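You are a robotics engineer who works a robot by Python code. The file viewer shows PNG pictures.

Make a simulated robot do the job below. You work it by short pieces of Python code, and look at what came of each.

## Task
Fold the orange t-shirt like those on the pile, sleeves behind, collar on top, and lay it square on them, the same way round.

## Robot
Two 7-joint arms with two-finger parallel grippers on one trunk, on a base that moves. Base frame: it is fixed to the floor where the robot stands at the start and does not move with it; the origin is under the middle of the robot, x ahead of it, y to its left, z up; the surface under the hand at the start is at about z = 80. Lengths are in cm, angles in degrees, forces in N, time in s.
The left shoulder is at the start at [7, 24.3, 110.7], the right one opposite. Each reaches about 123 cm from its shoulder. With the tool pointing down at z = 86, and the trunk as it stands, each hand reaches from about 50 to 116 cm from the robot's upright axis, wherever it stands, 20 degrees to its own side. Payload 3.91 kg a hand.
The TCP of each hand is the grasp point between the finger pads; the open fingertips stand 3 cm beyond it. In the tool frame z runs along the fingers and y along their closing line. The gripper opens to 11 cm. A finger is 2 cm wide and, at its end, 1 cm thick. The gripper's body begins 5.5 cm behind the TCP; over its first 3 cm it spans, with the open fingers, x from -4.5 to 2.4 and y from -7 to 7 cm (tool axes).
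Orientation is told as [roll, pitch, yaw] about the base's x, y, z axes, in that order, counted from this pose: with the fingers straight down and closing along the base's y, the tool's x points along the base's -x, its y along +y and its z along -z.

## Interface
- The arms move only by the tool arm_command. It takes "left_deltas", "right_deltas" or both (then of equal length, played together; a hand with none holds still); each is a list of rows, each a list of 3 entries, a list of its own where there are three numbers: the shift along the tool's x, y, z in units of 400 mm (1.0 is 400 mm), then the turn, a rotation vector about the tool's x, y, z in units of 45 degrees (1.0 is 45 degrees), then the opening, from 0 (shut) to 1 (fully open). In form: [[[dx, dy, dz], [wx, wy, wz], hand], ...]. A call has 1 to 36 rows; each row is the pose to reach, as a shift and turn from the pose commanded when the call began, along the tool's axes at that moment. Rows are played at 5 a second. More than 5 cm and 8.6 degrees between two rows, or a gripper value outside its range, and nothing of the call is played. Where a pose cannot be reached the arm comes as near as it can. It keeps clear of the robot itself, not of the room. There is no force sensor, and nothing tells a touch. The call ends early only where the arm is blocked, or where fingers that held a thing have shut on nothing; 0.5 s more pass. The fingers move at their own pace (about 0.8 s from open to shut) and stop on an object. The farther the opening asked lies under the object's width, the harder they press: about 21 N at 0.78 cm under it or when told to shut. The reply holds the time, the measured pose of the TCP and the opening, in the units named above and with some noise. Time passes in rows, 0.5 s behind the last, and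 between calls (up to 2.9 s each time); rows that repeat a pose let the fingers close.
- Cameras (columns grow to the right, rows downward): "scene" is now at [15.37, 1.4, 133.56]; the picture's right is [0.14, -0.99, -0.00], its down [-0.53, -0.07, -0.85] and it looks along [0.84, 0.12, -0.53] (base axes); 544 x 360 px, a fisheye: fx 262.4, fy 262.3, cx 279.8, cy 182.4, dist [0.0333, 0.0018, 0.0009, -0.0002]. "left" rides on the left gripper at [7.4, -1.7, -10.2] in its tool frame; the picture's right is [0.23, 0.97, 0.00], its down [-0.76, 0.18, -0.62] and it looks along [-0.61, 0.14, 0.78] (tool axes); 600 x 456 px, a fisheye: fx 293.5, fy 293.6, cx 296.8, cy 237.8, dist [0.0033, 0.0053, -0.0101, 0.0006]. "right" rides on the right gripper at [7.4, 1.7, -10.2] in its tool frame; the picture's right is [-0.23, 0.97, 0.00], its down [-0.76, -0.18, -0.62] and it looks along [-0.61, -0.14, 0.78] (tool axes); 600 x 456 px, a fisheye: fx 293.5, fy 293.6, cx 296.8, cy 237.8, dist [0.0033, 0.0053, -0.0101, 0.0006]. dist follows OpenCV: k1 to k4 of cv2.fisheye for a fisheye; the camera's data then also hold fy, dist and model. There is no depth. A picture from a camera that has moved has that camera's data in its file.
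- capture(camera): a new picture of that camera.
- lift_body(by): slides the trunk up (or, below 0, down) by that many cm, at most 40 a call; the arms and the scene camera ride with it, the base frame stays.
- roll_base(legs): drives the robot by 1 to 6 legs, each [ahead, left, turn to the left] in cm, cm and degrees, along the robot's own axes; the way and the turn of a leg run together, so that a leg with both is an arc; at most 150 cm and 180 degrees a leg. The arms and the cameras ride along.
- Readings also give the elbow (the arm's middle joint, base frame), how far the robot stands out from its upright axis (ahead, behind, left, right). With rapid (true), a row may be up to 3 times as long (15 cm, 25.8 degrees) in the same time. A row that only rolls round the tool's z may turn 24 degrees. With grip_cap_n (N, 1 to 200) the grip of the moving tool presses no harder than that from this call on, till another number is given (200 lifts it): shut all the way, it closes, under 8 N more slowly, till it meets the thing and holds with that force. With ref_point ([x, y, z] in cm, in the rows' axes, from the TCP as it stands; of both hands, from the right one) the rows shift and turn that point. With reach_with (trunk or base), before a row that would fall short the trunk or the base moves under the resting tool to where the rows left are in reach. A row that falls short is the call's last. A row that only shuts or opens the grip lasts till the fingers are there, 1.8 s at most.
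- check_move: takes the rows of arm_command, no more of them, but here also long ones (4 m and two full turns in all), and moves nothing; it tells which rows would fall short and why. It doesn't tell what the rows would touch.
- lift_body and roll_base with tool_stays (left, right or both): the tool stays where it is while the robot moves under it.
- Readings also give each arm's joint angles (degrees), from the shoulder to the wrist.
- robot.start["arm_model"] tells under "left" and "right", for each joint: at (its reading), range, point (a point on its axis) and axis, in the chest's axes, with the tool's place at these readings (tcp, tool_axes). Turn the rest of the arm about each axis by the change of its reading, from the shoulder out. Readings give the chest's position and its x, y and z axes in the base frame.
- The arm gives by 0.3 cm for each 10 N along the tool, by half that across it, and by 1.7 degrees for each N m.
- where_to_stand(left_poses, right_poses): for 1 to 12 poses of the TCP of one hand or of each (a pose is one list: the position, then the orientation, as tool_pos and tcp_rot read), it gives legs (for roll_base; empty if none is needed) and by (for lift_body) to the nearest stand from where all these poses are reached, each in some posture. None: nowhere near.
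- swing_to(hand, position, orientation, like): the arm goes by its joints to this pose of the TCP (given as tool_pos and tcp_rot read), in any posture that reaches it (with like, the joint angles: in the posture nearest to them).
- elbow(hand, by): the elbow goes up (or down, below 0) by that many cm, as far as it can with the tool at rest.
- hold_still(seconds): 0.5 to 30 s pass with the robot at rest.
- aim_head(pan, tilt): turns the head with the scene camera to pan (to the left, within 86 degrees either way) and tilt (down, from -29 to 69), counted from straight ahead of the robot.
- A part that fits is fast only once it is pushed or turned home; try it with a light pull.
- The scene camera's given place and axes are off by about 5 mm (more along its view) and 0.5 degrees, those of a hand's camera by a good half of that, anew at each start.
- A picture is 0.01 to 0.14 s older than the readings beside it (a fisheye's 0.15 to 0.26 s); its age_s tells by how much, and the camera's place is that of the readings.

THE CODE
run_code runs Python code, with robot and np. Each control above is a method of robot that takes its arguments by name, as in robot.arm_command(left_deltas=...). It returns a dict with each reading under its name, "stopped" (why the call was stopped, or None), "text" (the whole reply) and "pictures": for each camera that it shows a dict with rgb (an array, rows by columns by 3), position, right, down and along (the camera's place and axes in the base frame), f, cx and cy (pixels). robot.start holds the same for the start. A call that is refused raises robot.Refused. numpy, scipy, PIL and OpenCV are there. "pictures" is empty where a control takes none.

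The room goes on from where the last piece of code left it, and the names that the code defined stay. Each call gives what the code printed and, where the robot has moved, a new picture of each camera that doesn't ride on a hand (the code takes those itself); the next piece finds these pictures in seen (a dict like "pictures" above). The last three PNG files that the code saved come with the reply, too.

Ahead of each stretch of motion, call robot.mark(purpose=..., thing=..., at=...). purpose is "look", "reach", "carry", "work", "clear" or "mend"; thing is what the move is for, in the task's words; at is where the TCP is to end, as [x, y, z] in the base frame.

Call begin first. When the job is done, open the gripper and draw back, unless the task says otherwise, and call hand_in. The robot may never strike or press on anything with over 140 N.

Request:
begin()

```text
The code runs in /workdir/runs/start0.
time_s: 0.0
left_tool_pos: [74.88, 39.71, 111.64]
left_tcp_rot: [0.0, 0.1, 0.0]
left_opening: 11.01
left_joint angles: [115.5, 60.2, -100.8, 101.6, 104.3, -98.4, 41.2]
left_elbow: [34.4, 69.4, 122.9]
right_tool_pos: [69.23, -25.28, 111.94]
right_tcp_rot: [-0.1, 0.1, -0.1]
right_opening: 11.01
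right_joint angles: [111.6, 53.7, -93.3, 111.7, -73.3, 98.1, -121.1]
right_elbow: [39.6, -65.7, 123.3]
trunk travel left (down, up): [-55.2, 38.8]
robot x, y, heading: [0.06, -0.28, -0.0]
stands out: [81.0, 27.0, 78.0, 74.0]
chest position: [0.98, 0.07, 110.58]
chest axes: [[1.0, 0.0, -0.0089], [0.0, 1.0, -0.0007], [0.0089, 0.0007, 1.0]]
head pan, tilt: [8.1, 31.6]
at 0 s; pictures: scene
```

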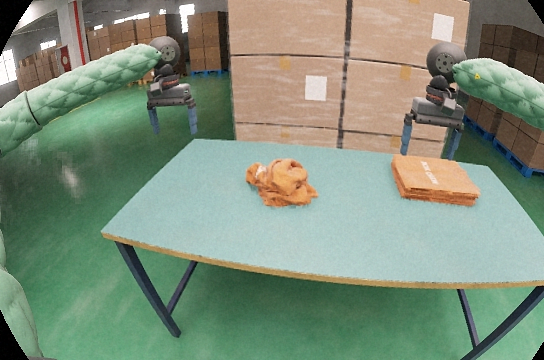

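```python
import cv2, numpy as np
from PIL import Image
print(robot.start.keys())
print({k:v for k,v in robot.start.items() if k not in('pictures','text')})
P={}
for c in ['scene','left','right']:
    r=robot.capture(camera=c)
    p=r['pictures'][c]; P[c]=p
    print(c,{k:v for k,v in p.items() if k!='rgb'})
    im=Image.fromarray(p['rgb']); im=im.resize((im.width*2,im.height*2),Image.LANCZOS); im.save(f'{c}.png')
```

```text
dict_keys(['stopped', 'text', 'time_s', 'left_tool_pos', 'left_tcp_rot', 'left_opening', 'left_joint angles', 'left_elbow', 'right_tool_pos', 'right_tcp_rot', 'right_opening', 'right_joint angles', 'right_elbow', 'trunk travel left (down, up)', 'robot x, y, heading', 'stands out', 'chest position', 'chest axes', 'head pan, tilt', 'pictures', 'arm_model'])
{'stopped': None, 'time_s': 0.0, 'left_tool_pos': [74.88, 39.71, 111.64], 'left_tcp_rot': [0.0, 0.1, 0.0], 'left_opening': 11.01, 'left_joint angles': [115.5, 60.2, -100.8, 101.6, 104.3, -98.4, 41.2], 'left_elbow': [34.4, 69.4, 122.9], 'right_tool_pos': [69.23, -25.28, 111.94], 'right_tcp_rot': [-0.1, 0.1, -0.1], 'right_opening': 11.01, 'right_joint angles': [111.6, 53.7, -93.3, 111.7, -73.3, 98.1, -121.1], 'right_elbow': [39.6, -65.7, 123.3], 'trunk travel left (down, up)': [-55.2, 38.8], 'robot x, y, heading': [0.06, -0.28, -0.0], 'stands out': [81.0, 27.0, 78.0, 74.0], 'chest position': [0.98, 0.07, 110.58], 'chest axes': [[1.0, 0.0, -0.0089], [0.0, 1.0, -0.0007], [0.0089, 0.0007, 1.0]], 'head pan, tilt': [8.1, 31.6], 'arm_model': {'left': {'at': [115.49, 60.23, -100.8, 101.59, 104.27, -98.36, 41.23], 'range': [[-66.0, 170.0], [-23.0, 147.0], [-147.0, 147.0], [2.0, 144.0], [-164.0, 164.0], [-115.0, 115.0], [-172.0, 172.0]], 'point': [[6.02, 15.51, 0.14], [6.02, 24.18, 0.14], [13.26, 38.26, 3.68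], [33.3, 69.3, 12.71], [47.4, 61.67, 16.16], [72.57, 39.53, 21.49], [72.66, 39.54, 15.99]], 'axis': [[0.0, -1.0, -0.0007], [-0.4384, -0.0006, 0.8988], [-0.4462, -0.8679, -0.2182], [0.2844, 0.0937, -0.9541], [-0.7416, 0.6523, -0.157], [-0.659, -0.7521, -0.012], [-0.0167, -0.0013, 0.9999]], 'slides': [False, False, False, False, False, False, False], 'tcp': [72.89, 39.56, 2.49], 'tool_axes': [[-0.9999, -0.0001, -0.0167], [-0.0001, 1.0, 0.0013], [0.0167, 0.0013, -0.9999]]}, 'right': {'at': [111.58, 53.73, -93.32, 111.74, -73.27, 98.13, -121.11], 'range': [[-66.0, 170.0], [-23.0, 147.0], [-147.0, 147.0], [2.0, 144.0], [-164.0, 164.0], [-115.0, 115.0], [-172.0, 172.0]], 'point': [[6.02, -15.66, 0.12], [6.02, -24.32, 0.11], [14.91, -37.41, 3.71], [38.51, -65.74, 13.04], [49.6, -54.18, 16.53], [66.91, -25.42, 21.61], [67.0, -25.42, 16.11]], 'axis': [[0.0, -1.0, -0.0007], [0.376, 0.0006, -0.9266], [0.5482, -0.8064, 0.2219], [-0.3321, 0.0336, 0.9426], [0.5099, 0.8472, 0.1495], [-0.8556, 0.5175, -0.0145], [0.0166, -0.0006, -0.9999]], 'slides': [False, False, False, False, False, False, False], 'tcp': [67.23, -25.43, 2.61], 'tool_axes': [[-0.9999, 0.0009, -0.0166], [0.0009, 1.0, -0.0006], [0.0166, -0.0006, -0.9999]]}}}
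scene {'position': array([ 15.37,   1.4 , 133.56]), 'right': array([ 1.412e-01, -9.900e-01, -6.000e-04]), 'down': array([-0.526 , -0.0745, -0.8472]), 'along': array([ 0.8387,  0.1199, -0.5312]), 'f': 262.4, 'cx': 279.8, 'cy': 182.4, 'fy': 262.3, 'dist': array([ 0.0333,  0.0018,  0.0009, -0.0002]), 'model': 'fisheye', 'age_s': 0.203}
left {'position': array([ 67.64,  37.92, 121.85]), 'right': array([-2.274e-01,  9.738e-01, -4.000e-04]), 'down': array([0.7621, 0.1783, 0.6224]), 'along': array([ 0.6061,  0.1412, -0.7827]), 'f': 293.5, 'cx': 296.8, 'cy': 237.8, 'fy': 293.6, 'dist': array([ 0.0033,  0.0053, -0.0101,  0.0006]), 'model': 'fisheye', 'age_s': 0.247}
right {'position': array([ 61.87, -23.64, 122.27]), 'right': array([ 0.228 ,  0.9736, -0.0027]), 'down': array([ 0.7622, -0.1767,  0.6229]), 'along': array([ 0.606 , -0.1441, -0.7824]), 'f': 293.5, 'cx': 296.8, 'cy': 237.8, 'fy': 293.6, 'dist': array([ 0.0033,  0.0053, -0.0101,  0.0006]), 'model': 'fisheye', 'age_s': 0.174}
at 0 s; pictures: scene.png, left.png, right.png
```

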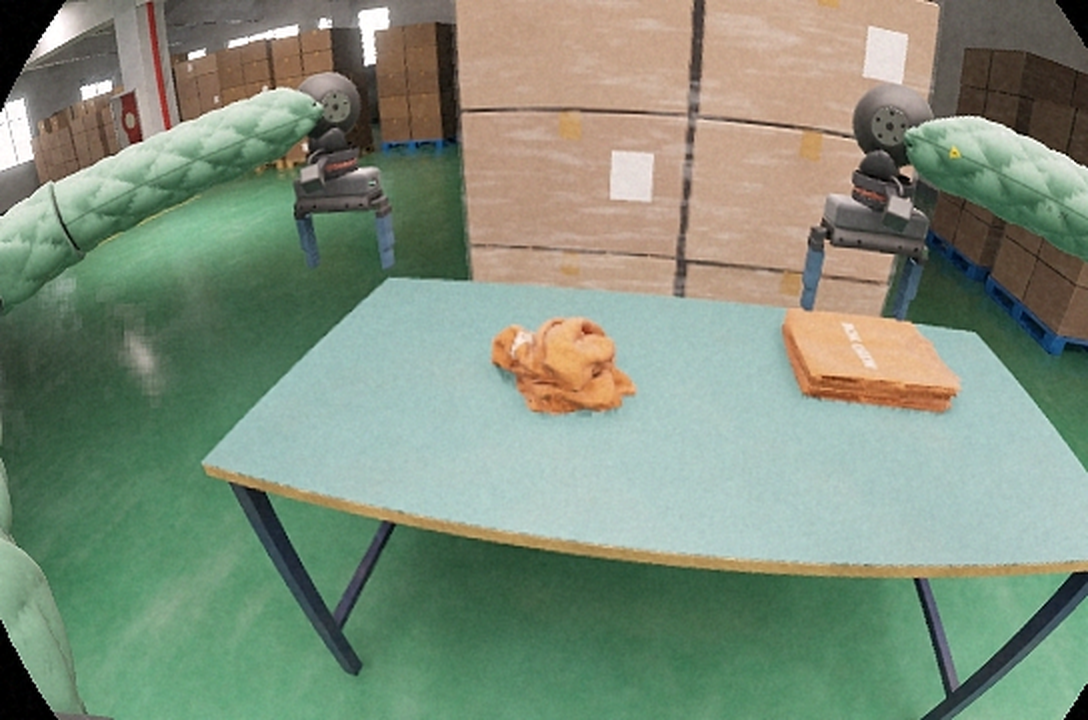

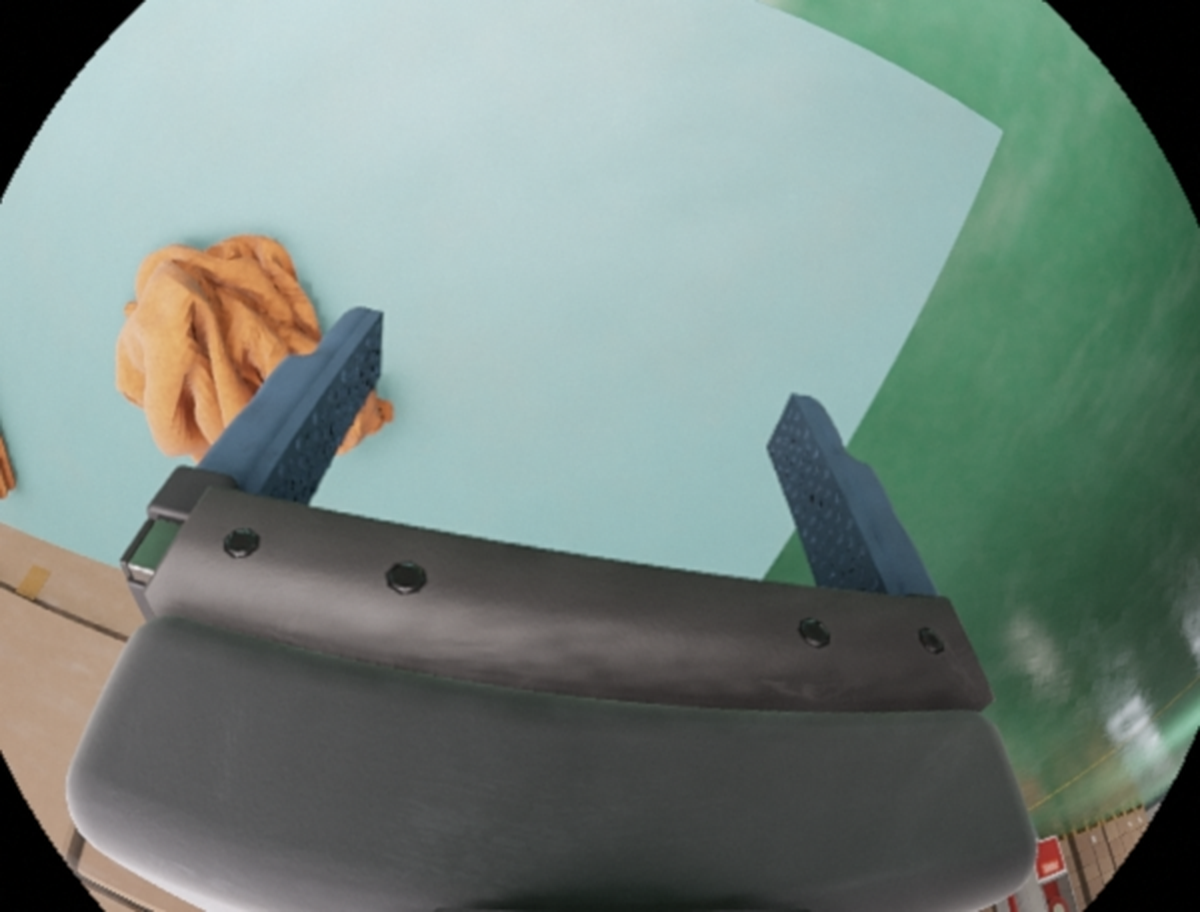

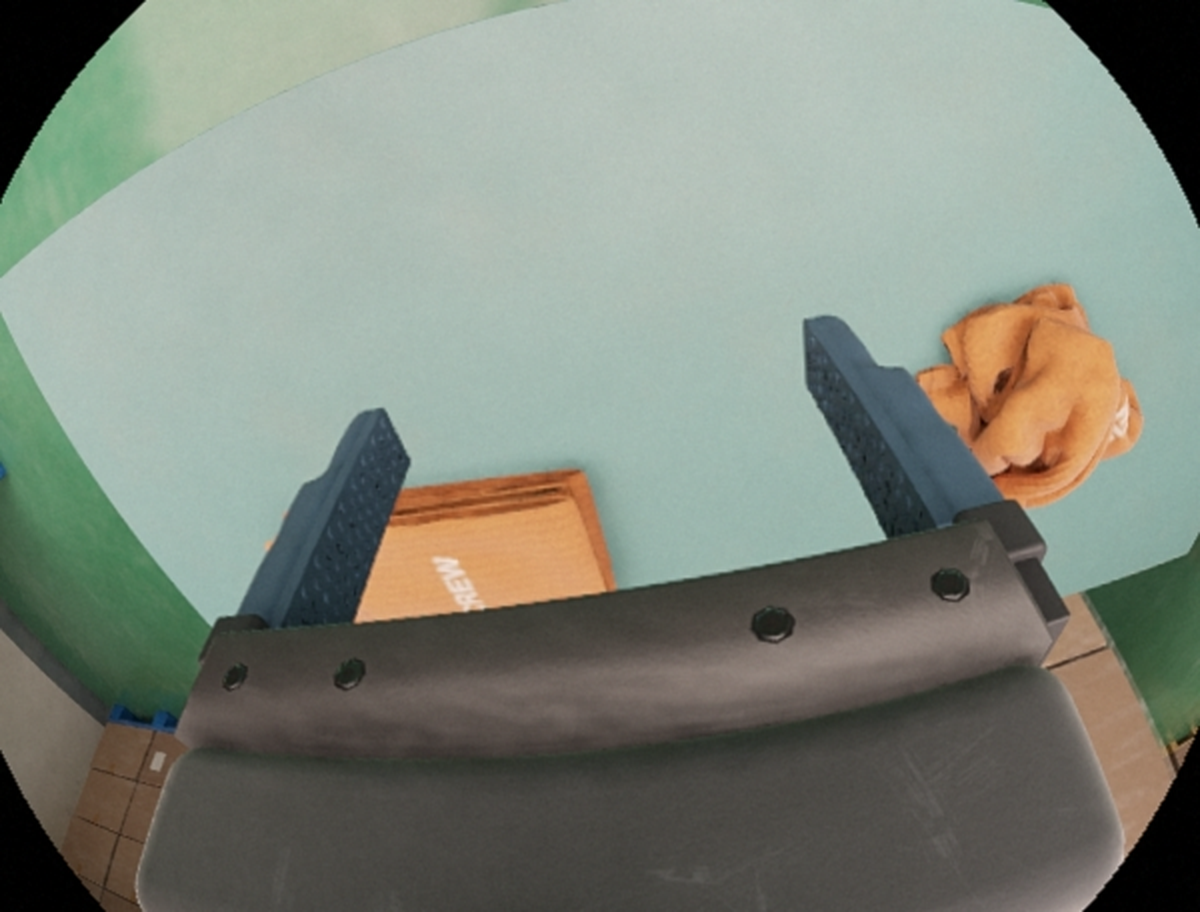

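```python
from scipy.spatial.transform import Rotation as Rot
def proj(p,X):
    X=np.asarray(X,float); d=X-p['position']
    x=d@p['right']; y=d@p['down']; z=d@p['along']
    r=np.hypot(x,y); th=np.arctan2(r,z); k=p['dist']
    td=th*(1+k[0]*th**2+k[1]*th**4+k[2]*th**6+k[3]*th**8)
    s=td/np.maximum(r,1e-9)
    return np.stack([p['cx']+p['f']*x*s,p['cy']+p['fy']*y*s],-1)
def ray(p,u,v):
    a=(u-p['cx'])/p['f']; b=(v-p['cy'])/p['fy']; td=np.hypot(a,b); k=p['dist']; th=td
    for _ in range(20): th=td/(1+k[0]*th**2+k[1]*th**4+k[2]*th**6+k[3]*th**8)
    s=np.sin(th)/max(td,1e-9)
    d=a*s*p['right']+b*s*p['down']+np.cos(th)*p['along']; return d/np.linalg.norm(d)
def onz(p,u,v,z=80):
    d=ray(p,u,v); t=(z-p['position'][2])/d[2]; return p['position']+t*d
def tri(obs):
    A=np.zeros((3,3));b=np.zeros(3)
    for p,u,v in obs:
        d=ray(p,u,v);M=np.eye(3)-np.outer(d,d);A+=M;b+=M@p['position']
    X=np.linalg.solve(A,b)
    return X,[np.round(proj(p,X)-[u,v],1) for p,u,v in obs]
def ortho(p,z=80,xr=(40,130),yr=(-80,75),s=7,grid=10,name=None):
    xs=np.arange(xr[1],xr[0],-1/s); ys=np.arange(yr[1],yr[0],-1/s)
    X,Y=np.meshgrid(xs,ys,indexing='ij')
    uv=proj(p,np.stack([X,Y,np.full_like(X,z)],-1)).astype(np.float32)
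    im=cv2.remap(p['rgb'],uv[...,0],uv[...,1],cv2.INTER_CUBIC)
    if grid:
        ov=im.copy()
        for x in range(int(np.ceil(xr[0]/grid))*grid,int(xr[1])+1,grid):
            r=int((xr[1]-x)*s); cv2.line(ov,(0,r),(im.shape[1],r),(0,0,0),1)
        for y in range(int(np.ceil(yr[0]/grid))*grid,int(yr[1])+1,grid):
            c=int((yr[1]-y)*s); cv2.line(ov,(c,0),(c,im.shape[0]),(0,0,0),1)
        im=cv2.addWeighted(im,0.75,ov,0.25,0)
        for x in range(int(np.ceil(xr[0]/grid))*grid,int(xr[1])+1,grid):
            r=int((xr[1]-x)*s); cv2.putText(im,str(x),(2,r-2),0,0.45,(0,0,255),1)
        for y in range(int(np.ceil(yr[0]/grid))*grid,int(yr[1])+1,grid):
            c=int((yr[1]-y)*s); cv2.putText(im,str(y),(c+2,12),0,0.45,(0,0,255),1)
    if name: Image.fromarray(im).save(name)
    return im
def crop(p,box,k=5,name='crop.png'):
    im=Image.fromarray(p['rgb']).crop(box); im=im.resize((im.width*k,im.height*k),Image.BICUBIC); im.save(name)
ortho(P['scene'],name='o1.png')
crop(P['scene'],(380,140,500,220),9,'c1.png')
crop(P['scene'],(230,140,330,220),9,'c2.png')
# table corners
for nm,uv in dict(nl=(102,231),fl=(194.5,139.5),fr=(487.5,166.5)).items(): print(nm,onz(P['scene'],*uv))
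print(tri([(P['scene'],102,231.5),(P['left'],501,65.5)]))
```

```text
nl [61.12219941 68.28559852 80.        ]
fl [137.33262767  66.19802675  80.        ]
fr [131.71525598 -95.42693163  80.        ]
(array([60.02248942, 67.2824629 , 81.10513001]), [array([-1.1, -0.4]), array([-2.3, -0.3])])
at 0 s; pictures: o1.png, c1.png, c2.png
```

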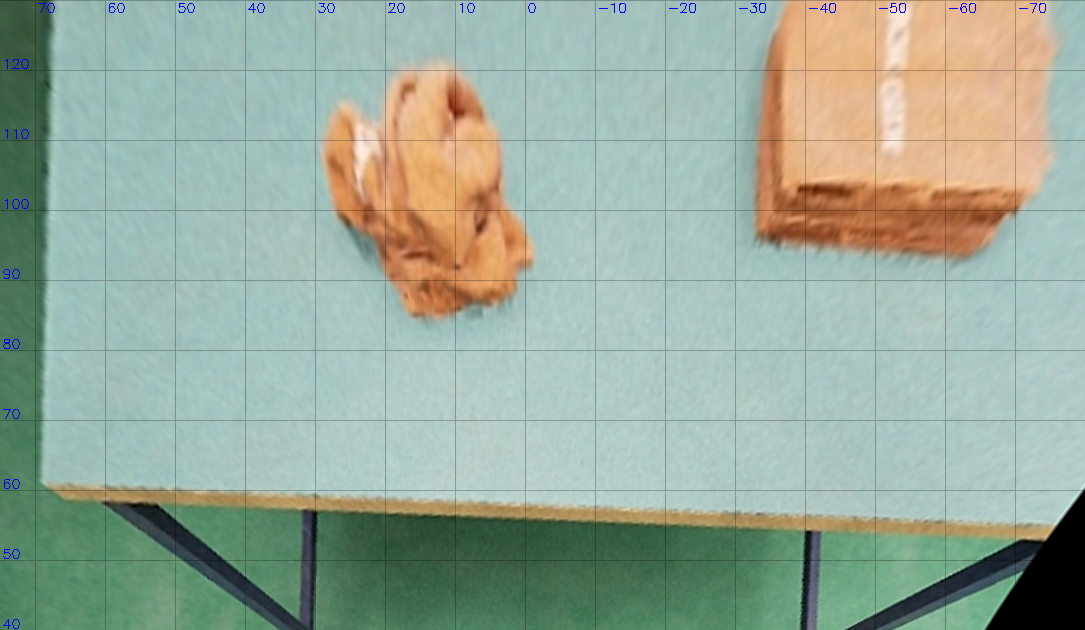

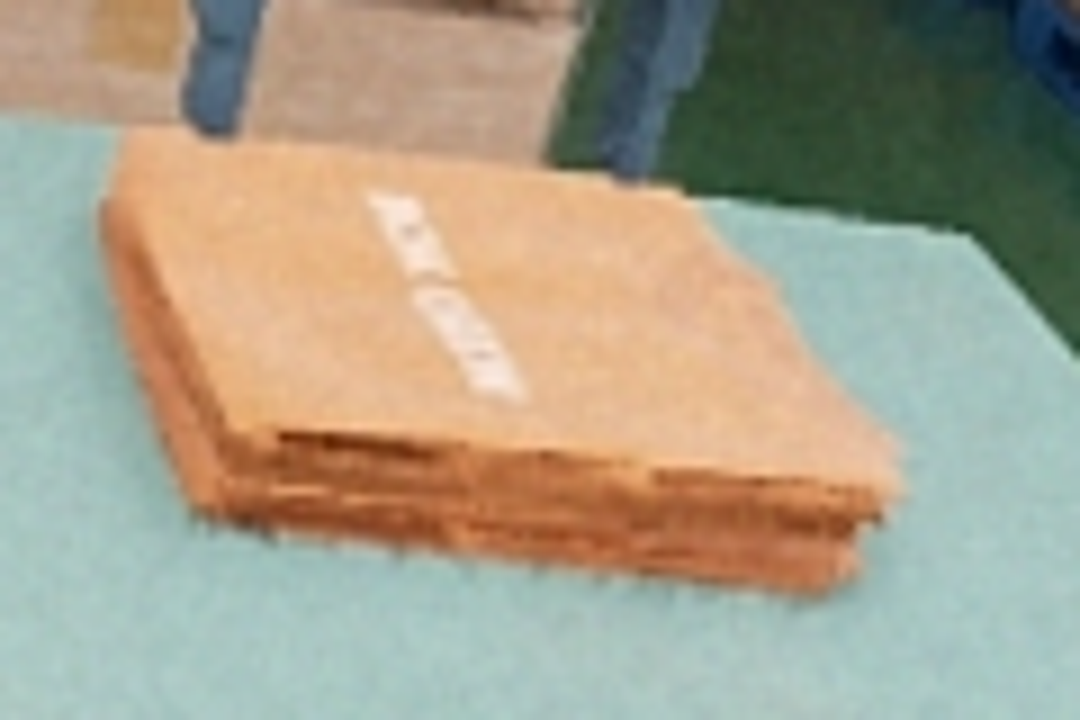

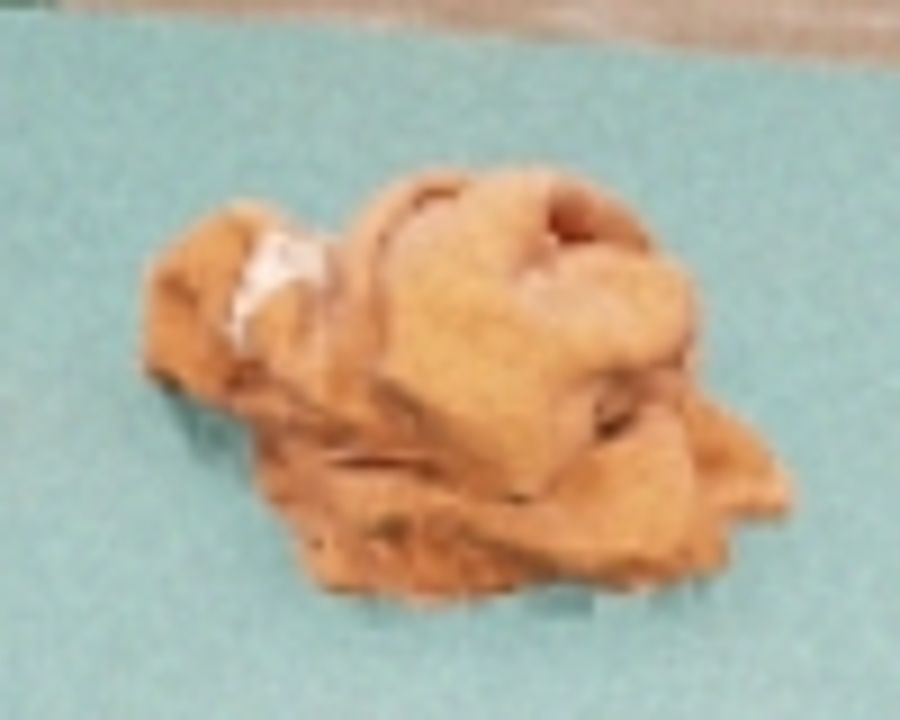

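```python
def cap(c,n=1):
    ps=[robot.capture(camera=c)['pictures'][c] for _ in range(n)]
    p=dict(ps[-1]); p['rgb']=np.mean([q['rgb'].astype(float) for q in ps],0).round().astype(np.uint8)
    for k in ('position','right','down','along'): p[k]=np.mean([q[k] for q in ps],0)
    return p
def persp(p,target,fov=40,size=900,name=None,up=(0,0,1)):
    a=np.array(target,float)-p['position']; a/=np.linalg.norm(a)
    r=np.cross(a,up); r/=np.linalg.norm(r); d=np.cross(a,r)
    f=size/2/np.tan(np.radians(fov/2))
    u,v=np.meshgrid(np.arange(size)-size/2,np.arange(size)-size/2)
    D=a+u[...,None]/f*r+v[...,None]/f*d
    uv=proj(p,p['position']+D).astype(np.float32)
    im=cv2.remap(p['rgb'],uv[...,0],uv[...,1],cv2.INTER_CUBIC)
    if name: Image.fromarray(im).save(name)
    return dict(rgb=im,position=p['position'],a=a,r=r,d=d,f=f,size=size,src=p)
def pv(V,u,v):
    D=V['a']+(u-V['size']/2)/V['f']*V['r']+(v-V['size']/2)/V['f']*V['d']
    uv=proj(V['src'],V['position']+D); return (V['src'],uv[0],uv[1])
P0={c:cap(c,6) for c in ['scene','left','right']}
Vs=persp(P0['scene'],(97,12,84),26,name='a.png')
Vl=persp(P0['left'],(97,12,84),45,name='b.png')
Vr=persp(P0['right'],(97,12,84),42,name='c.png')
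print(robot.capture(camera='scene')['time_s'] if 'time_s' in robot.capture(camera='scene') else None)
```

```text
None
at 0 s; pictures: a.png, b.png, c.png
```

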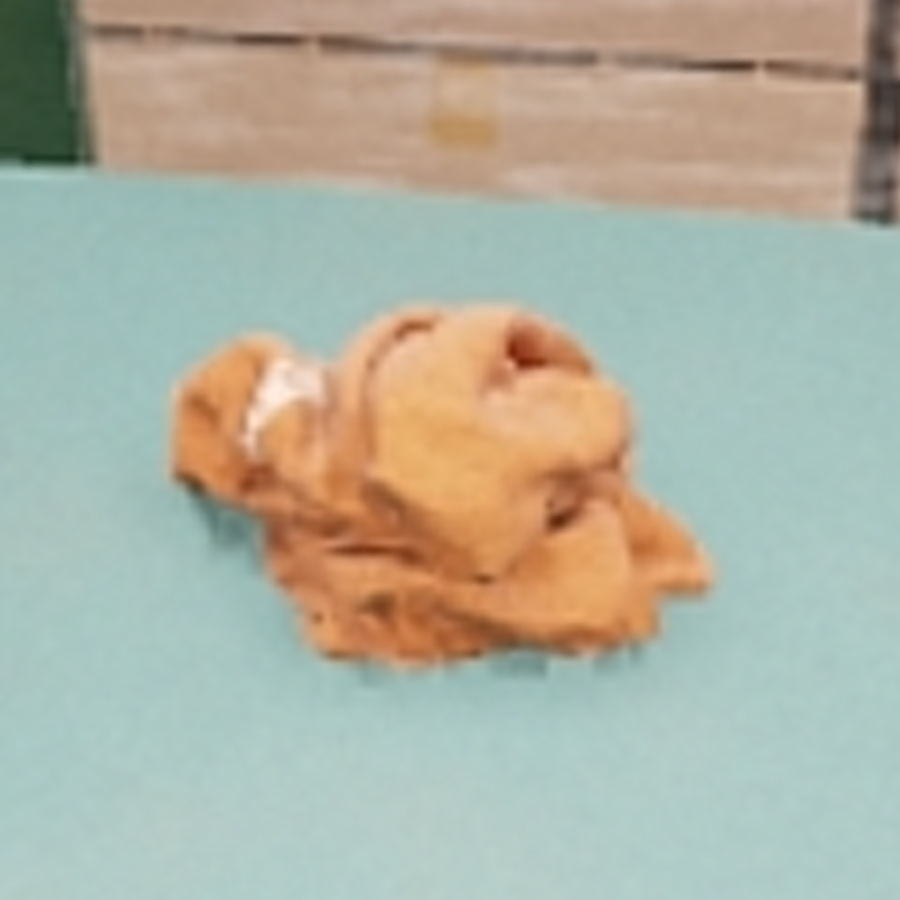

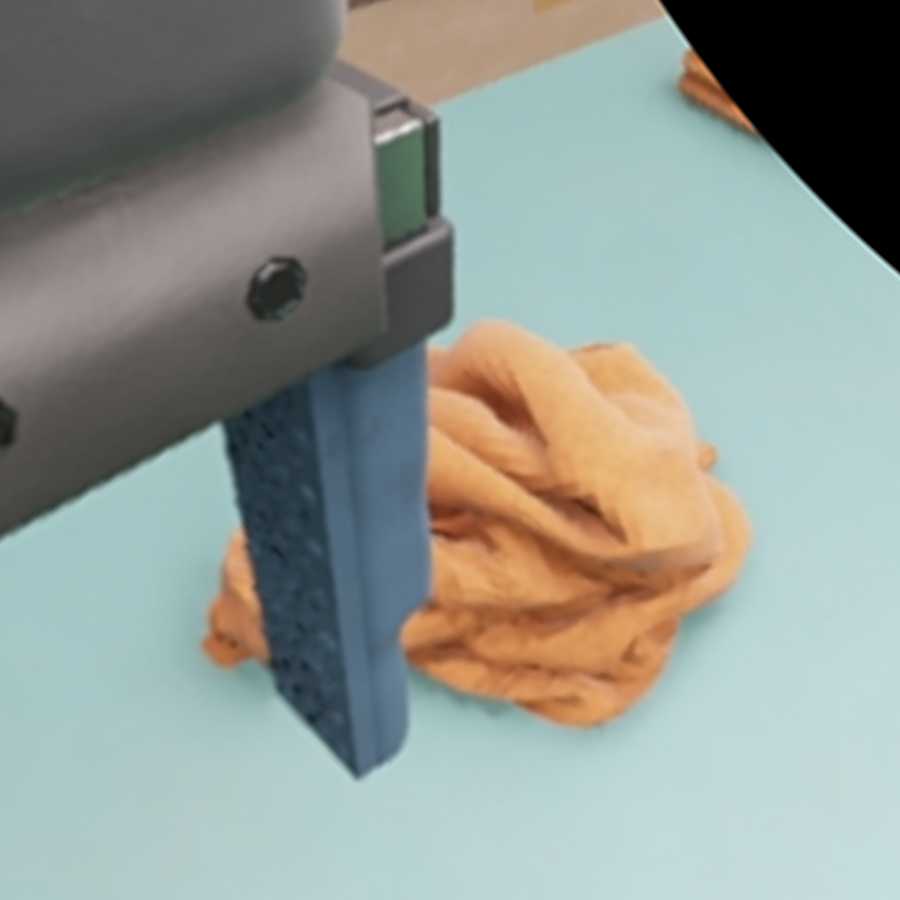

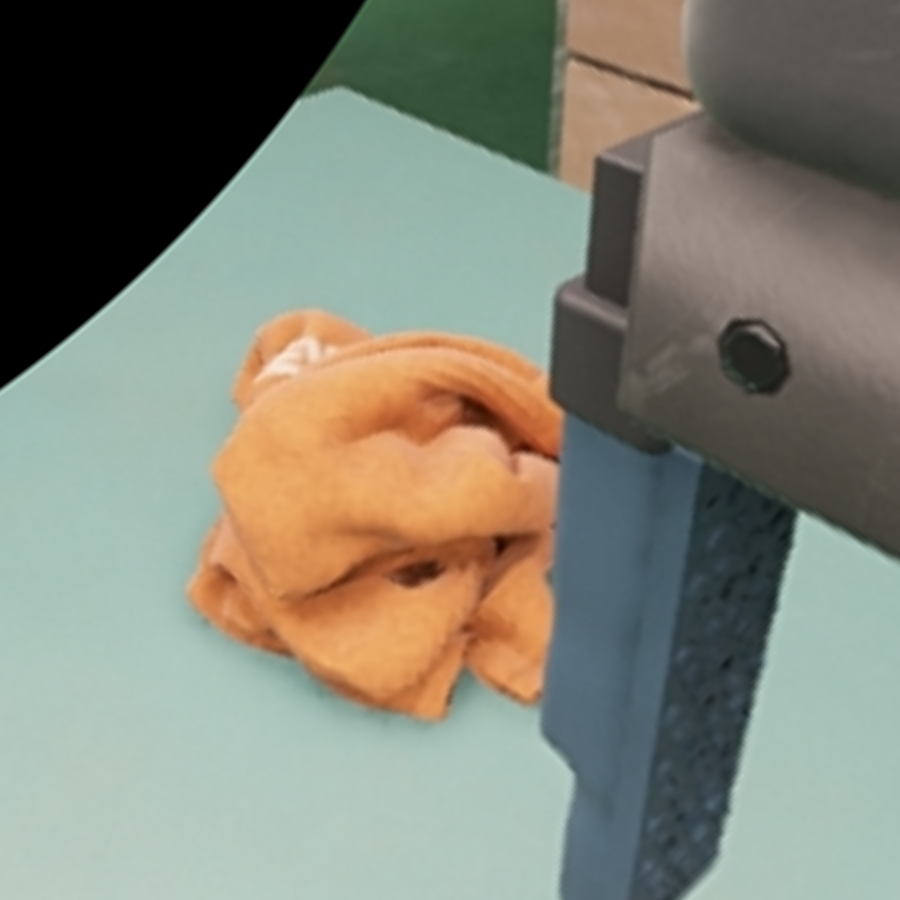

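```python
R0=np.diag([-1.,1,-1])
def rpy2R(r): return Rot.from_euler('xyz',r,degrees=True).as_matrix()@R0
def R2rpy(R): return Rot.from_matrix(R@R0.T).as_euler('xyz',degrees=True)
S={'last':robot.start}
CMD={}
def sync(r,hands=('left','right')):
    for h in hands:
        CMD[h]=[np.array(r[h+'_tool_pos'],float),rpy2R(r[h+'_tcp_rot']),CMD[h][2] if h in CMD else 1.0]
sync(robot.start)
def show(r):
    S['last']=r
    print('t',r.get('time_s'),'stopped',r['stopped'])
    for h in('left','right'):
        print(' ',h,r.get(h+'_tool_pos'),r.get(h+'_tcp_rot'),'open',r.get(h+'_opening'),'q',r.get(h+'_joint angles'),'elb',r.get(h+'_elbow'))
    print('  base',r.get('robot x, y, heading'),'chest',r.get('chest position'))
robot.mark(purpose='reach',thing='orange t-shirt',at=[84,-10,112])
r=robot.roll_base(legs=[[15,15,0]]); show(r); sync(r)
P1={c:cap(c,4) for c in ['scene','left','right']}
Vs=persp(P1['scene'],(97,12,84),30,name='a.png')
Vl=persp(P1['left'],(97,12,84),42,name='b.png')
Vr=persp(P1['right'],(97,12,84),52,name='c.png')
```

```text
t 2.1 stopped None
  left [90.27, 54.06, 111.76] [0.0, 0.0, -0.2] open 11.01 q [115.5, 60.3, -100.7, 101.7, 104.3, -98.4, 41.3] elb [50.0, 84.0, 123.0]
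  right [84.44, -10.94, 112.01] [-0.1, 0.1, -0.2] open 11.01 q [111.6, 53.9, -93.3, 111.8, -73.2, 98.2, -121.1] elb [54.7, -51.2, 123.3]
  base [15.2, 14.4, -0.3] chest [16.35, 14.73, 110.57]
at 2 s; pictures: scene, a.png, b.png, c.png
```

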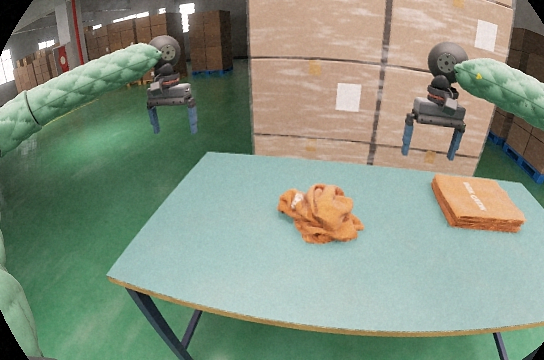

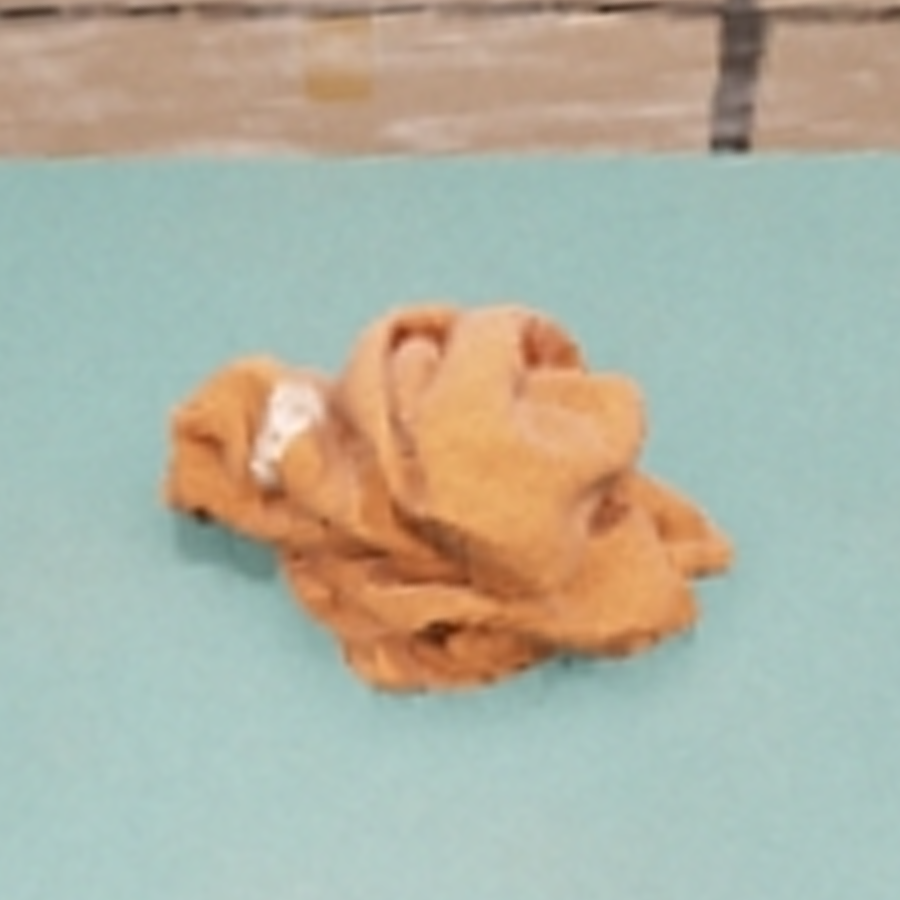

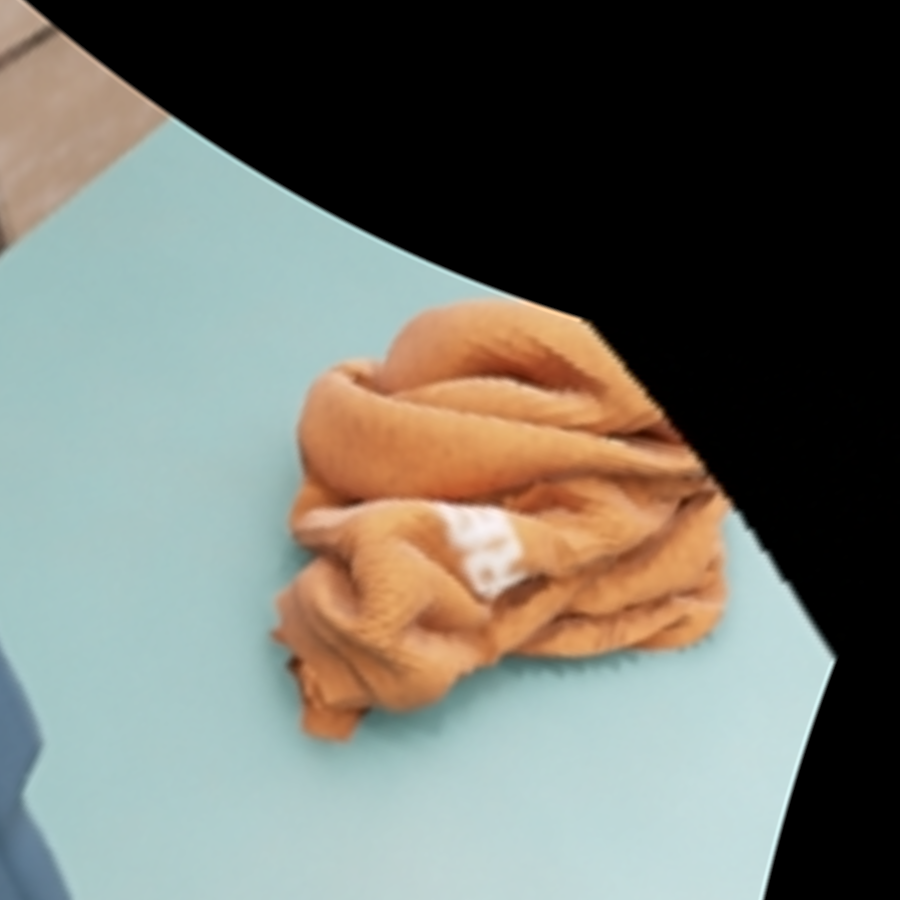

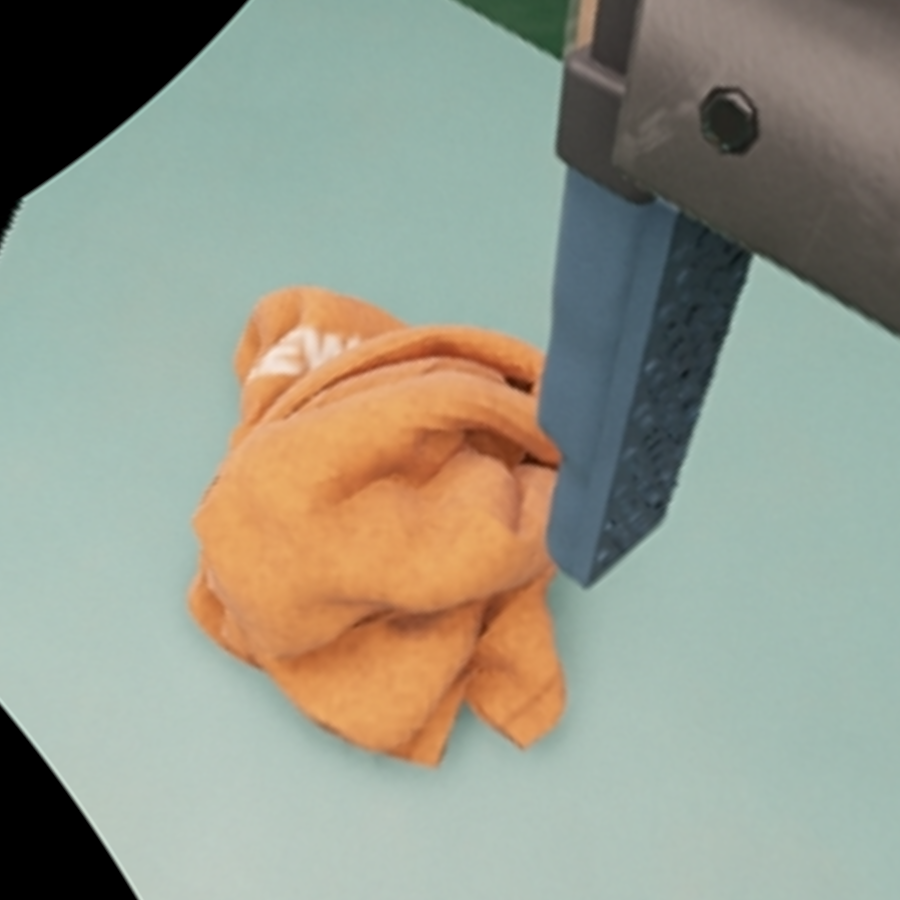

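```python
print(tri([pv(Vs,731,562),pv(Vr,525,748)]))
print(tri([pv(Vs,695,625),pv(Vr,440,765)]))
print(onz(*pv(Vr,525,748),80.5),onz(*pv(Vr,440,765),80.5),onz(*pv(Vl,330,738),80.5))
Vl0=persp(P0['left'],(97,12,84),45); Vr0=persp(P0['right'],(97,12,84),42)
print(tri([pv(Vr0,440,720),pv(Vr,440,765)]),tri([pv(Vr0,535,703),pv(Vr,525,748)]))
from scipy.spatial.transform import Slerp
from scipy.interpolate import PchipInterpolator
def W(p=None,R=None,g=None): 
    if R is not None and np.shape(R)==(3,): R=rpy2R(R)
    return [None if p is None else np.array(p,float),R,g]
def fill(h,wps):
    out=[list(CMD[h])]
    for w in wps: out.append([w[i] if w[i] is not None else out[-1][i] for i in range(3)])
    return out
def plan(left=None,right=None,step=4.2,ang=7.5,smooth=True,ease=True):
    H={h:fill(h,w) for h,w in(('left',left),('right',right)) if w is not None}
    n=len(next(iter(H.values()))); assert all(len(v)==n for v in H.values())
    T=[0]
    for i in range(1,n):
        d=0.3
        for v in H.values():
            d=max(d,np.linalg.norm(v[i][0]-v[i-1][0])/step,np.degrees(Rot.from_matrix(v[i][1]@v[i-1][1].T).magnitude())/ang)
        T.append(T[-1]+d)
    T=np.array(T); N=max(1,int(np.ceil(T[-1])))
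    while True:
        u=np.arange(N+1)/N
        if ease and N>=4:
            w=np.ones(N); w[0]=0.6; w[-1]=0.5; u=np.r_[0,np.cumsum(w)]/w.sum()
        t=np.clip(u*T[-1],0,T[-1]); out={}; ok=True
        for h,v in H.items():
            Pp=np.array([a[0] for a in v])
            pos=PchipInterpolator(T,Pp)(t) if smooth and n>2 else np.stack([np.interp(t,T,Pp[:,k]) for k in range(3)],1)
            Rs=Slerp(T,Rot.from_matrix([a[1] for a in v]))(t); g=np.interp(t,T,[a[2] for a in v])
            if np.linalg.norm(np.diff(pos,axis=0),axis=1).max()>step*1.15 or np.degrees((Rs[1:]*Rs[:-1].inv()).magnitude()).max()>ang*1.12: ok=False
            out[h]=[[pos[i],Rs[i].as_matrix(),g[i]] for i in range(1,N+1)]
        if ok: return out
        N+=1
def rows(h,seq):
    p0,Rc,_=CMD[h]
    return [[(Rc.T@(p-p0)/40).tolist(),(Rot.from_matrix(Rc.T@R).as_rotvec(degrees=True)/45).tolist(),float(np.clip(g,0,1))] for p,R,g in seq]
def play(seqs,quiet=False,**kw):
    N=len(next(iter(seqs.values())))
    k=int(np.ceil(N/36)); m=int(np.ceil(N/k))
    for a in range(0,N,m):
        r=robot.arm_command(**{h+'_deltas':rows(h,s[a:a+m]) for h,s in seqs.items()},**kw)
        bad=False
        for h,s in seqs.items():
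            CMD[h]=list(s[a:a+m][-1])
            e=np.linalg.norm(np.array(r[h+'_tool_pos'])-CMD[h][0]); ea=np.degrees(Rot.from_matrix(rpy2R(r[h+'_tcp_rot'])@CMD[h][1].T).magnitude())
            if e>0.8 or ea>3: print('OFF',h,round(e,2),round(ea,1)); bad=True
        if r['stopped'] or bad:
            print(r['text']); S['last']=r
            if r['stopped']: sync(r,tuple(seqs)); return r
    if not quiet: show(r)
    S['last']=r
    return r
def go(left=None,right=None,step=4.2,ang=7.5,smooth=True,**kw): return play(plan(left,right,step,ang,smooth),**kw)
def chk(left=None,right=None,**kw):
    s=plan(left,right,**kw); N=len(next(iter(s.values()))); idx=np.unique(np.linspace(0,N-1,min(N,36)).round().astype(int))
    r=robot.check_move(**{h+'_deltas':rows(h,[v[i] for i in idx]) for h,v in s.items()}); print(N,r['text'])
# kinematics
AM=robot.start['arm_model']
def fk(h,q,r=None):
    r=r or S['last']; m=AM[h]; T=np.eye(4); pts=[]
    for i in range(7):
        a=np.array(m['axis'][i]); p=np.array(m['point'][i]); pts.append(T[:3,:3]@p+T[:3,3])
        Ri=Rot.from_rotvec(a/np.linalg.norm(a)*np.radians(q[i]-m['at'][i])).as_matrix(); Ti=np.eye(4);Ti[:3,:3]=Ri;Ti[:3,3]=p-Ri@p; T=T@Ti
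    C=np.array(r['chest axes']).T; c=np.array(r['chest position'])
    return C@(T[:3,:3]@np.array(m['tcp'])+T[:3,3])+c, C@T[:3,:3]@np.array(m['tool_axes']).T, np.array(pts)@C.T+c
for h in('left','right'):
    p,R,pts=fk(h,S['last'][h+'_joint angles']); print(p,R2rpy(R),pts.round(1))
```

```text
(array([89.27940167, -0.96646332, 82.41020544]), [array([1. , 0.8]), array([2.4, 1.1])])
(array([86.24801917,  1.23082876, 81.39175661]), [array([0.8, 0.7]), array([2. , 0.9])])
[89.63271178 -0.90449873 80.5       ] [86.26693932  1.18049663 80.5       ] [97.09815277 26.99182242 80.5       ]
(array([86.23664821,  1.44257221, 80.01825085]), [array([-0.8,  0.8]), array([ 0.8, -1. ])]) (array([89.73439848, -0.88774755, 80.26173463]), [array([ 0.1, -0.2]), array([-0.2,  0.2])])
[ 89.29674344  54.05086521 112.48720753] [ 0.0098726  -0.50118268 -0.16959499] [[ 22.4  30.2 110.7]
 [ 22.4  38.9 110.6]
 [ 29.7  53.  114.1]
 [ 49.9  84.  123. ]
 [ 64.   76.3 126.3]
 [ 89.1  54.  131.5]
 [ 89.2  54.  126. ]]
[ 83.4467827  -11.05706259 112.63410447] [-0.02803237 -0.39695334 -0.3261239 ] [[ 22.3  -0.9 110.6]
 [ 22.3  -9.6 110.6]
 [ 31.1 -22.8 114.2]
 [ 54.6 -51.2 123.3]
 [ 65.8 -39.7 126.7]
 [ 83.3 -11.  131.6]
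 [ 83.3 -11.  126.1]]
at 2 s; pictures: none, as the robot has not moved
```

```python
robot.mark(purpose='reach',thing='corner of the orange t-shirt',at=[90,1,97])
r=go(right=[W((90,0,97),(0,0,0),0.6)])
pr=cap('right',3)
Vr=persp(pr,(93,7,82),75,size=1100,name='a.png')
ortho(pr,80.5,(78,108),(-8,22),30,5,'b.png');
```

```text
t 4.1 stopped None
  left [90.39, 54.17, 111.59] [-0.1, 0.1, -0.2] open 11.01 q [115.6, 60.2, -100.7, 101.6, 104.4, -98.5, 41.3] elb [50.0, 83.9, 122.9]
  right [90.09, 0.05, 96.99] [0.1, 0.0, -0.2] open 6.57 q [101.7, 42.3, -98.2, 107.4, -82.3, 86.8, -115.7] elb [63.9, -43.4, 118.7]
  base [15.17, 14.38, -0.3] chest [16.44, 14.82, 110.49]
at 4 s; pictures: scene, a.png, b.png
```

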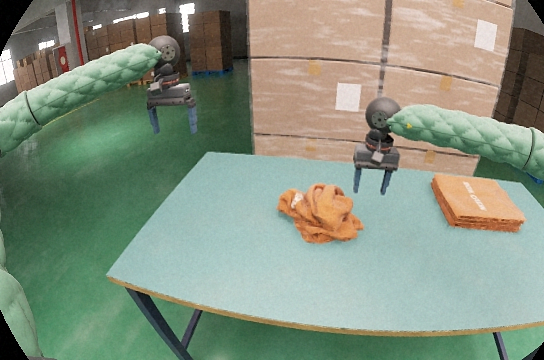

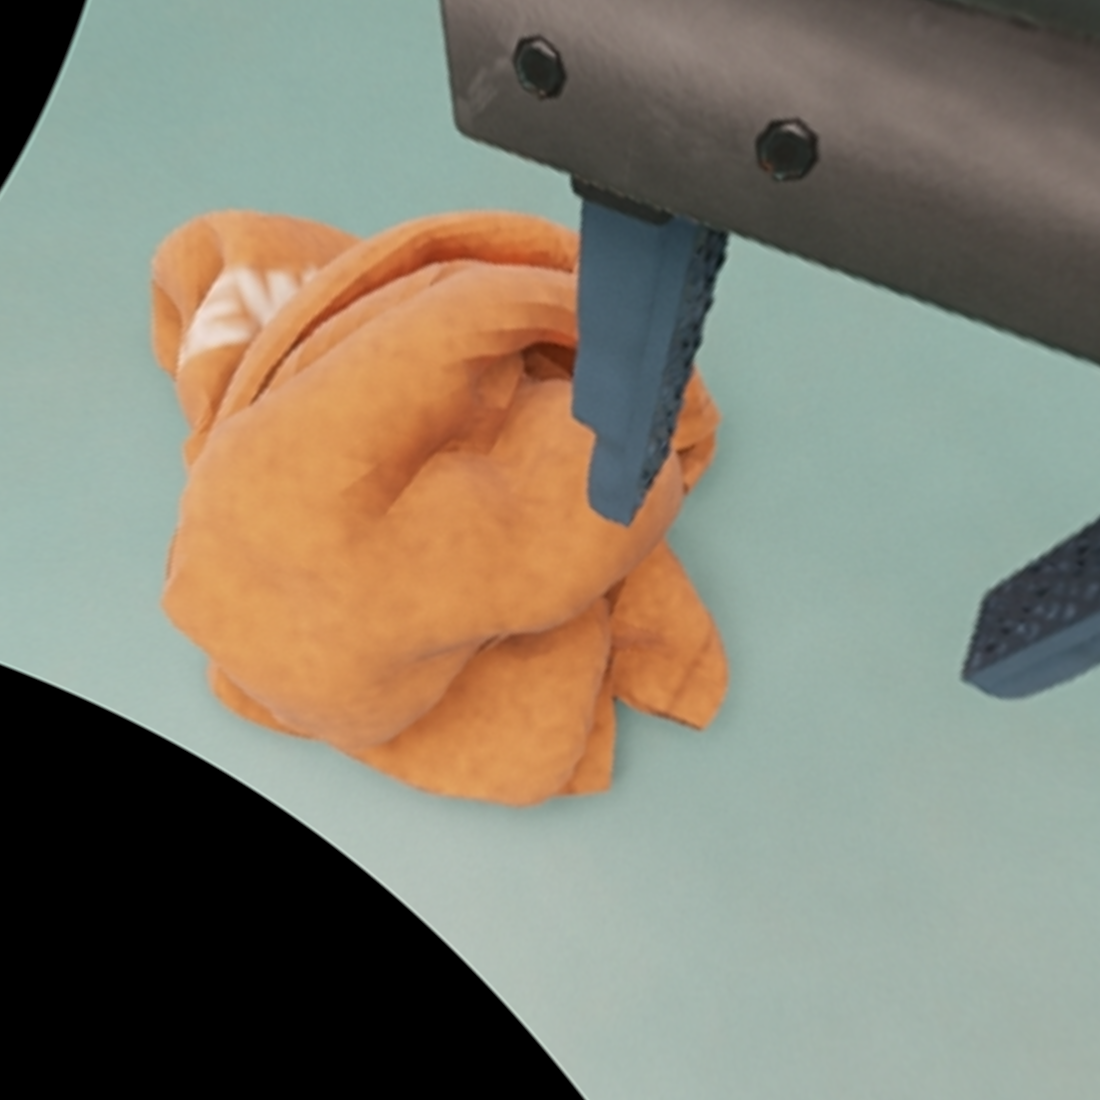

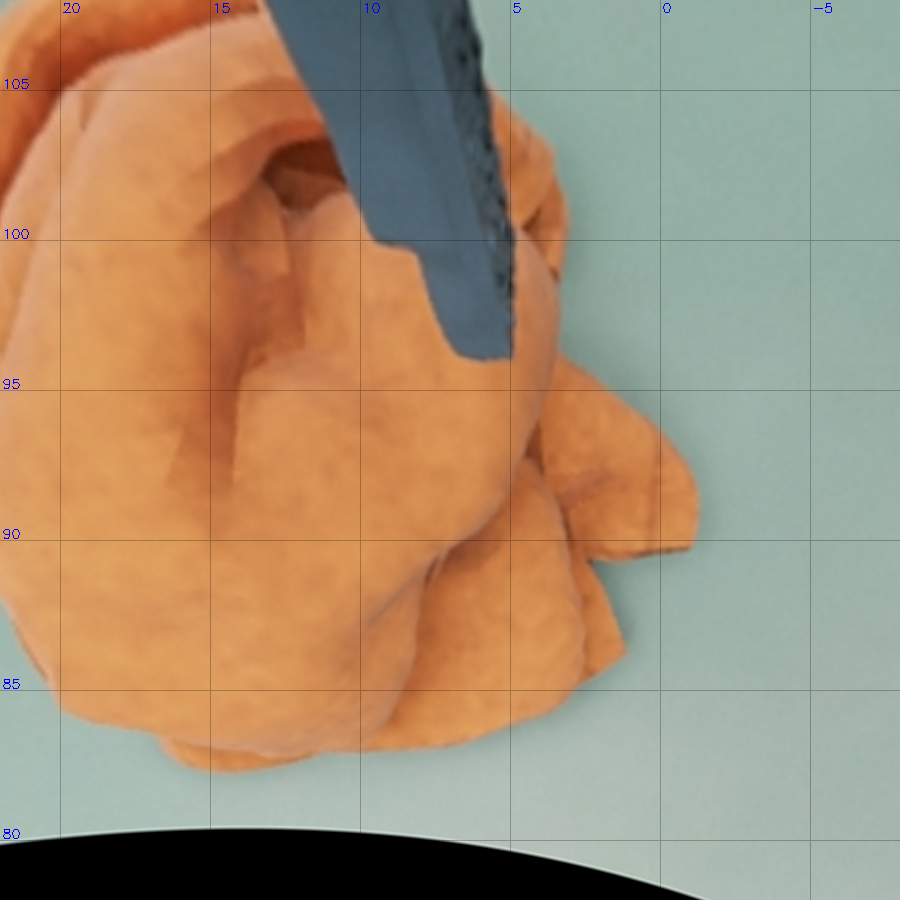

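```python
Vr1=persp(P1['right'],(97,12,84),52)
print(tri([pv(Vr0,535,703),pv(Vr1,525,748),pv(Vr,704,729)]))
print(tri([pv(Vr0,440,720),pv(Vr1,440,765),pv(Vr,611,791)]))
print(tri([pv(Vr0,214,470),pv(Vr1,194,520),pv(Vr,162,601)]))
robot.mark(purpose='reach',thing='corner of the orange t-shirt',at=[92,0.3,83.2])
r=go(right=[W((91.7,-0.5,90),(0,0,-75),0.66),W((92,0.3,86),(0,0,-90),0.66),W((92,0.3,83.3))])
pr=cap('right',2)
Image.fromarray(pr['rgb']).resize((1200,912),Image.BICUBIC).save('a.png')
```

```text
(array([89.68953385, -0.99835415, 80.47780195]), [array([0.1, 0.3]), array([-0.6,  0.4]), array([ 0.6, -1.2])])
(array([86.12408538,  1.18468196, 80.46838194]), [array([-0.8,  1.5]), array([-0.2, -1. ]), array([ 1.5, -1.5])])
(array([83.94630124, 14.37713014, 88.54527154]), [array([ 0.1, -0.1]), array([0.6, 0.4]), array([-1.4, -0.3])])
t 7.2 stopped None
  left [90.35, 54.14, 111.64] [0.0, 0.1, -0.2] open 11.01 q [115.6, 60.3, -100.7, 101.7, 104.3, -98.5, 41.4] elb [49.9, 83.9, 122.9]
  right [92.06, 0.26, 83.42] [0.1, 0.0, -90.0] open 7.17 q [95.3, 40.0, -105.0, 104.2, -89.4, 77.5, -26.6] elb [65.8, -41.8, 113.7]
  base [15.17, 14.37, -0.3] chest [16.44, 14.81, 110.55]
at 7 s; pictures: scene, a.png
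```

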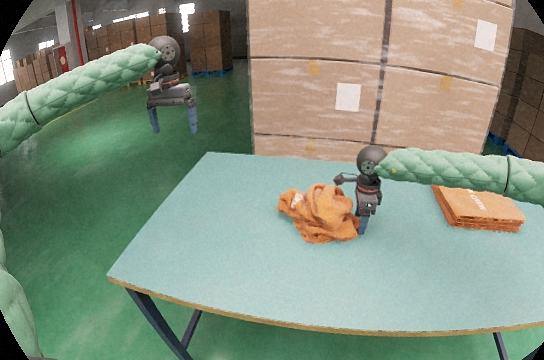

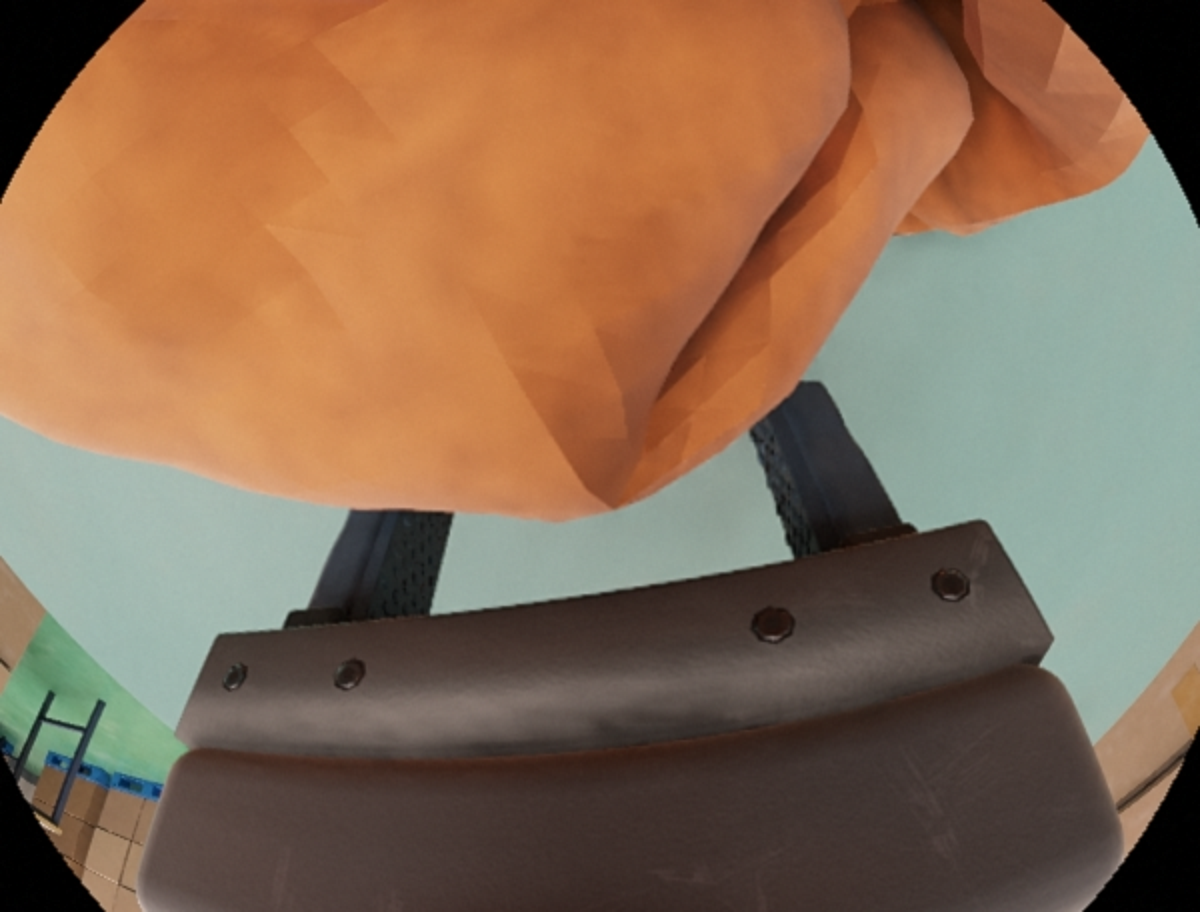

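```python
def seq(h,lst):
    out=fill(h,lst)[1:]; return out
def pinch(d,n=6):
    s={}
    for h,z in d.items():
        p,R,g=CMD[h]; p=p.copy()
        if z is not None: p[2]=z
        s[h]=[[p,R,g]]+[[p,R,g*(1-(i+1)/n)] for i in range(n)]+[[p,R,0]]
    return play(s)
r=pinch({'right':82.85})
```

```text
t 10.6 stopped None
  left [90.39, 54.13, 111.62] [-0.1, 0.1, -0.2] open 11.01 q [115.5, 60.2, -100.7, 101.7, 104.3, -98.4, 41.3] elb [50.0, 83.9, 122.9]
  right [92.08, 0.3, 82.99] [-0.2, -0.3, -90.0] open 0.48 q [95.0, 39.8, -105.1, 103.9, -89.5, 77.6, -26.6] elb [65.9, -41.6, 113.5]
  base [15.17, 14.37, -0.3] chest [16.43, 14.81, 110.54]
at 11 s; pictures: scene
```

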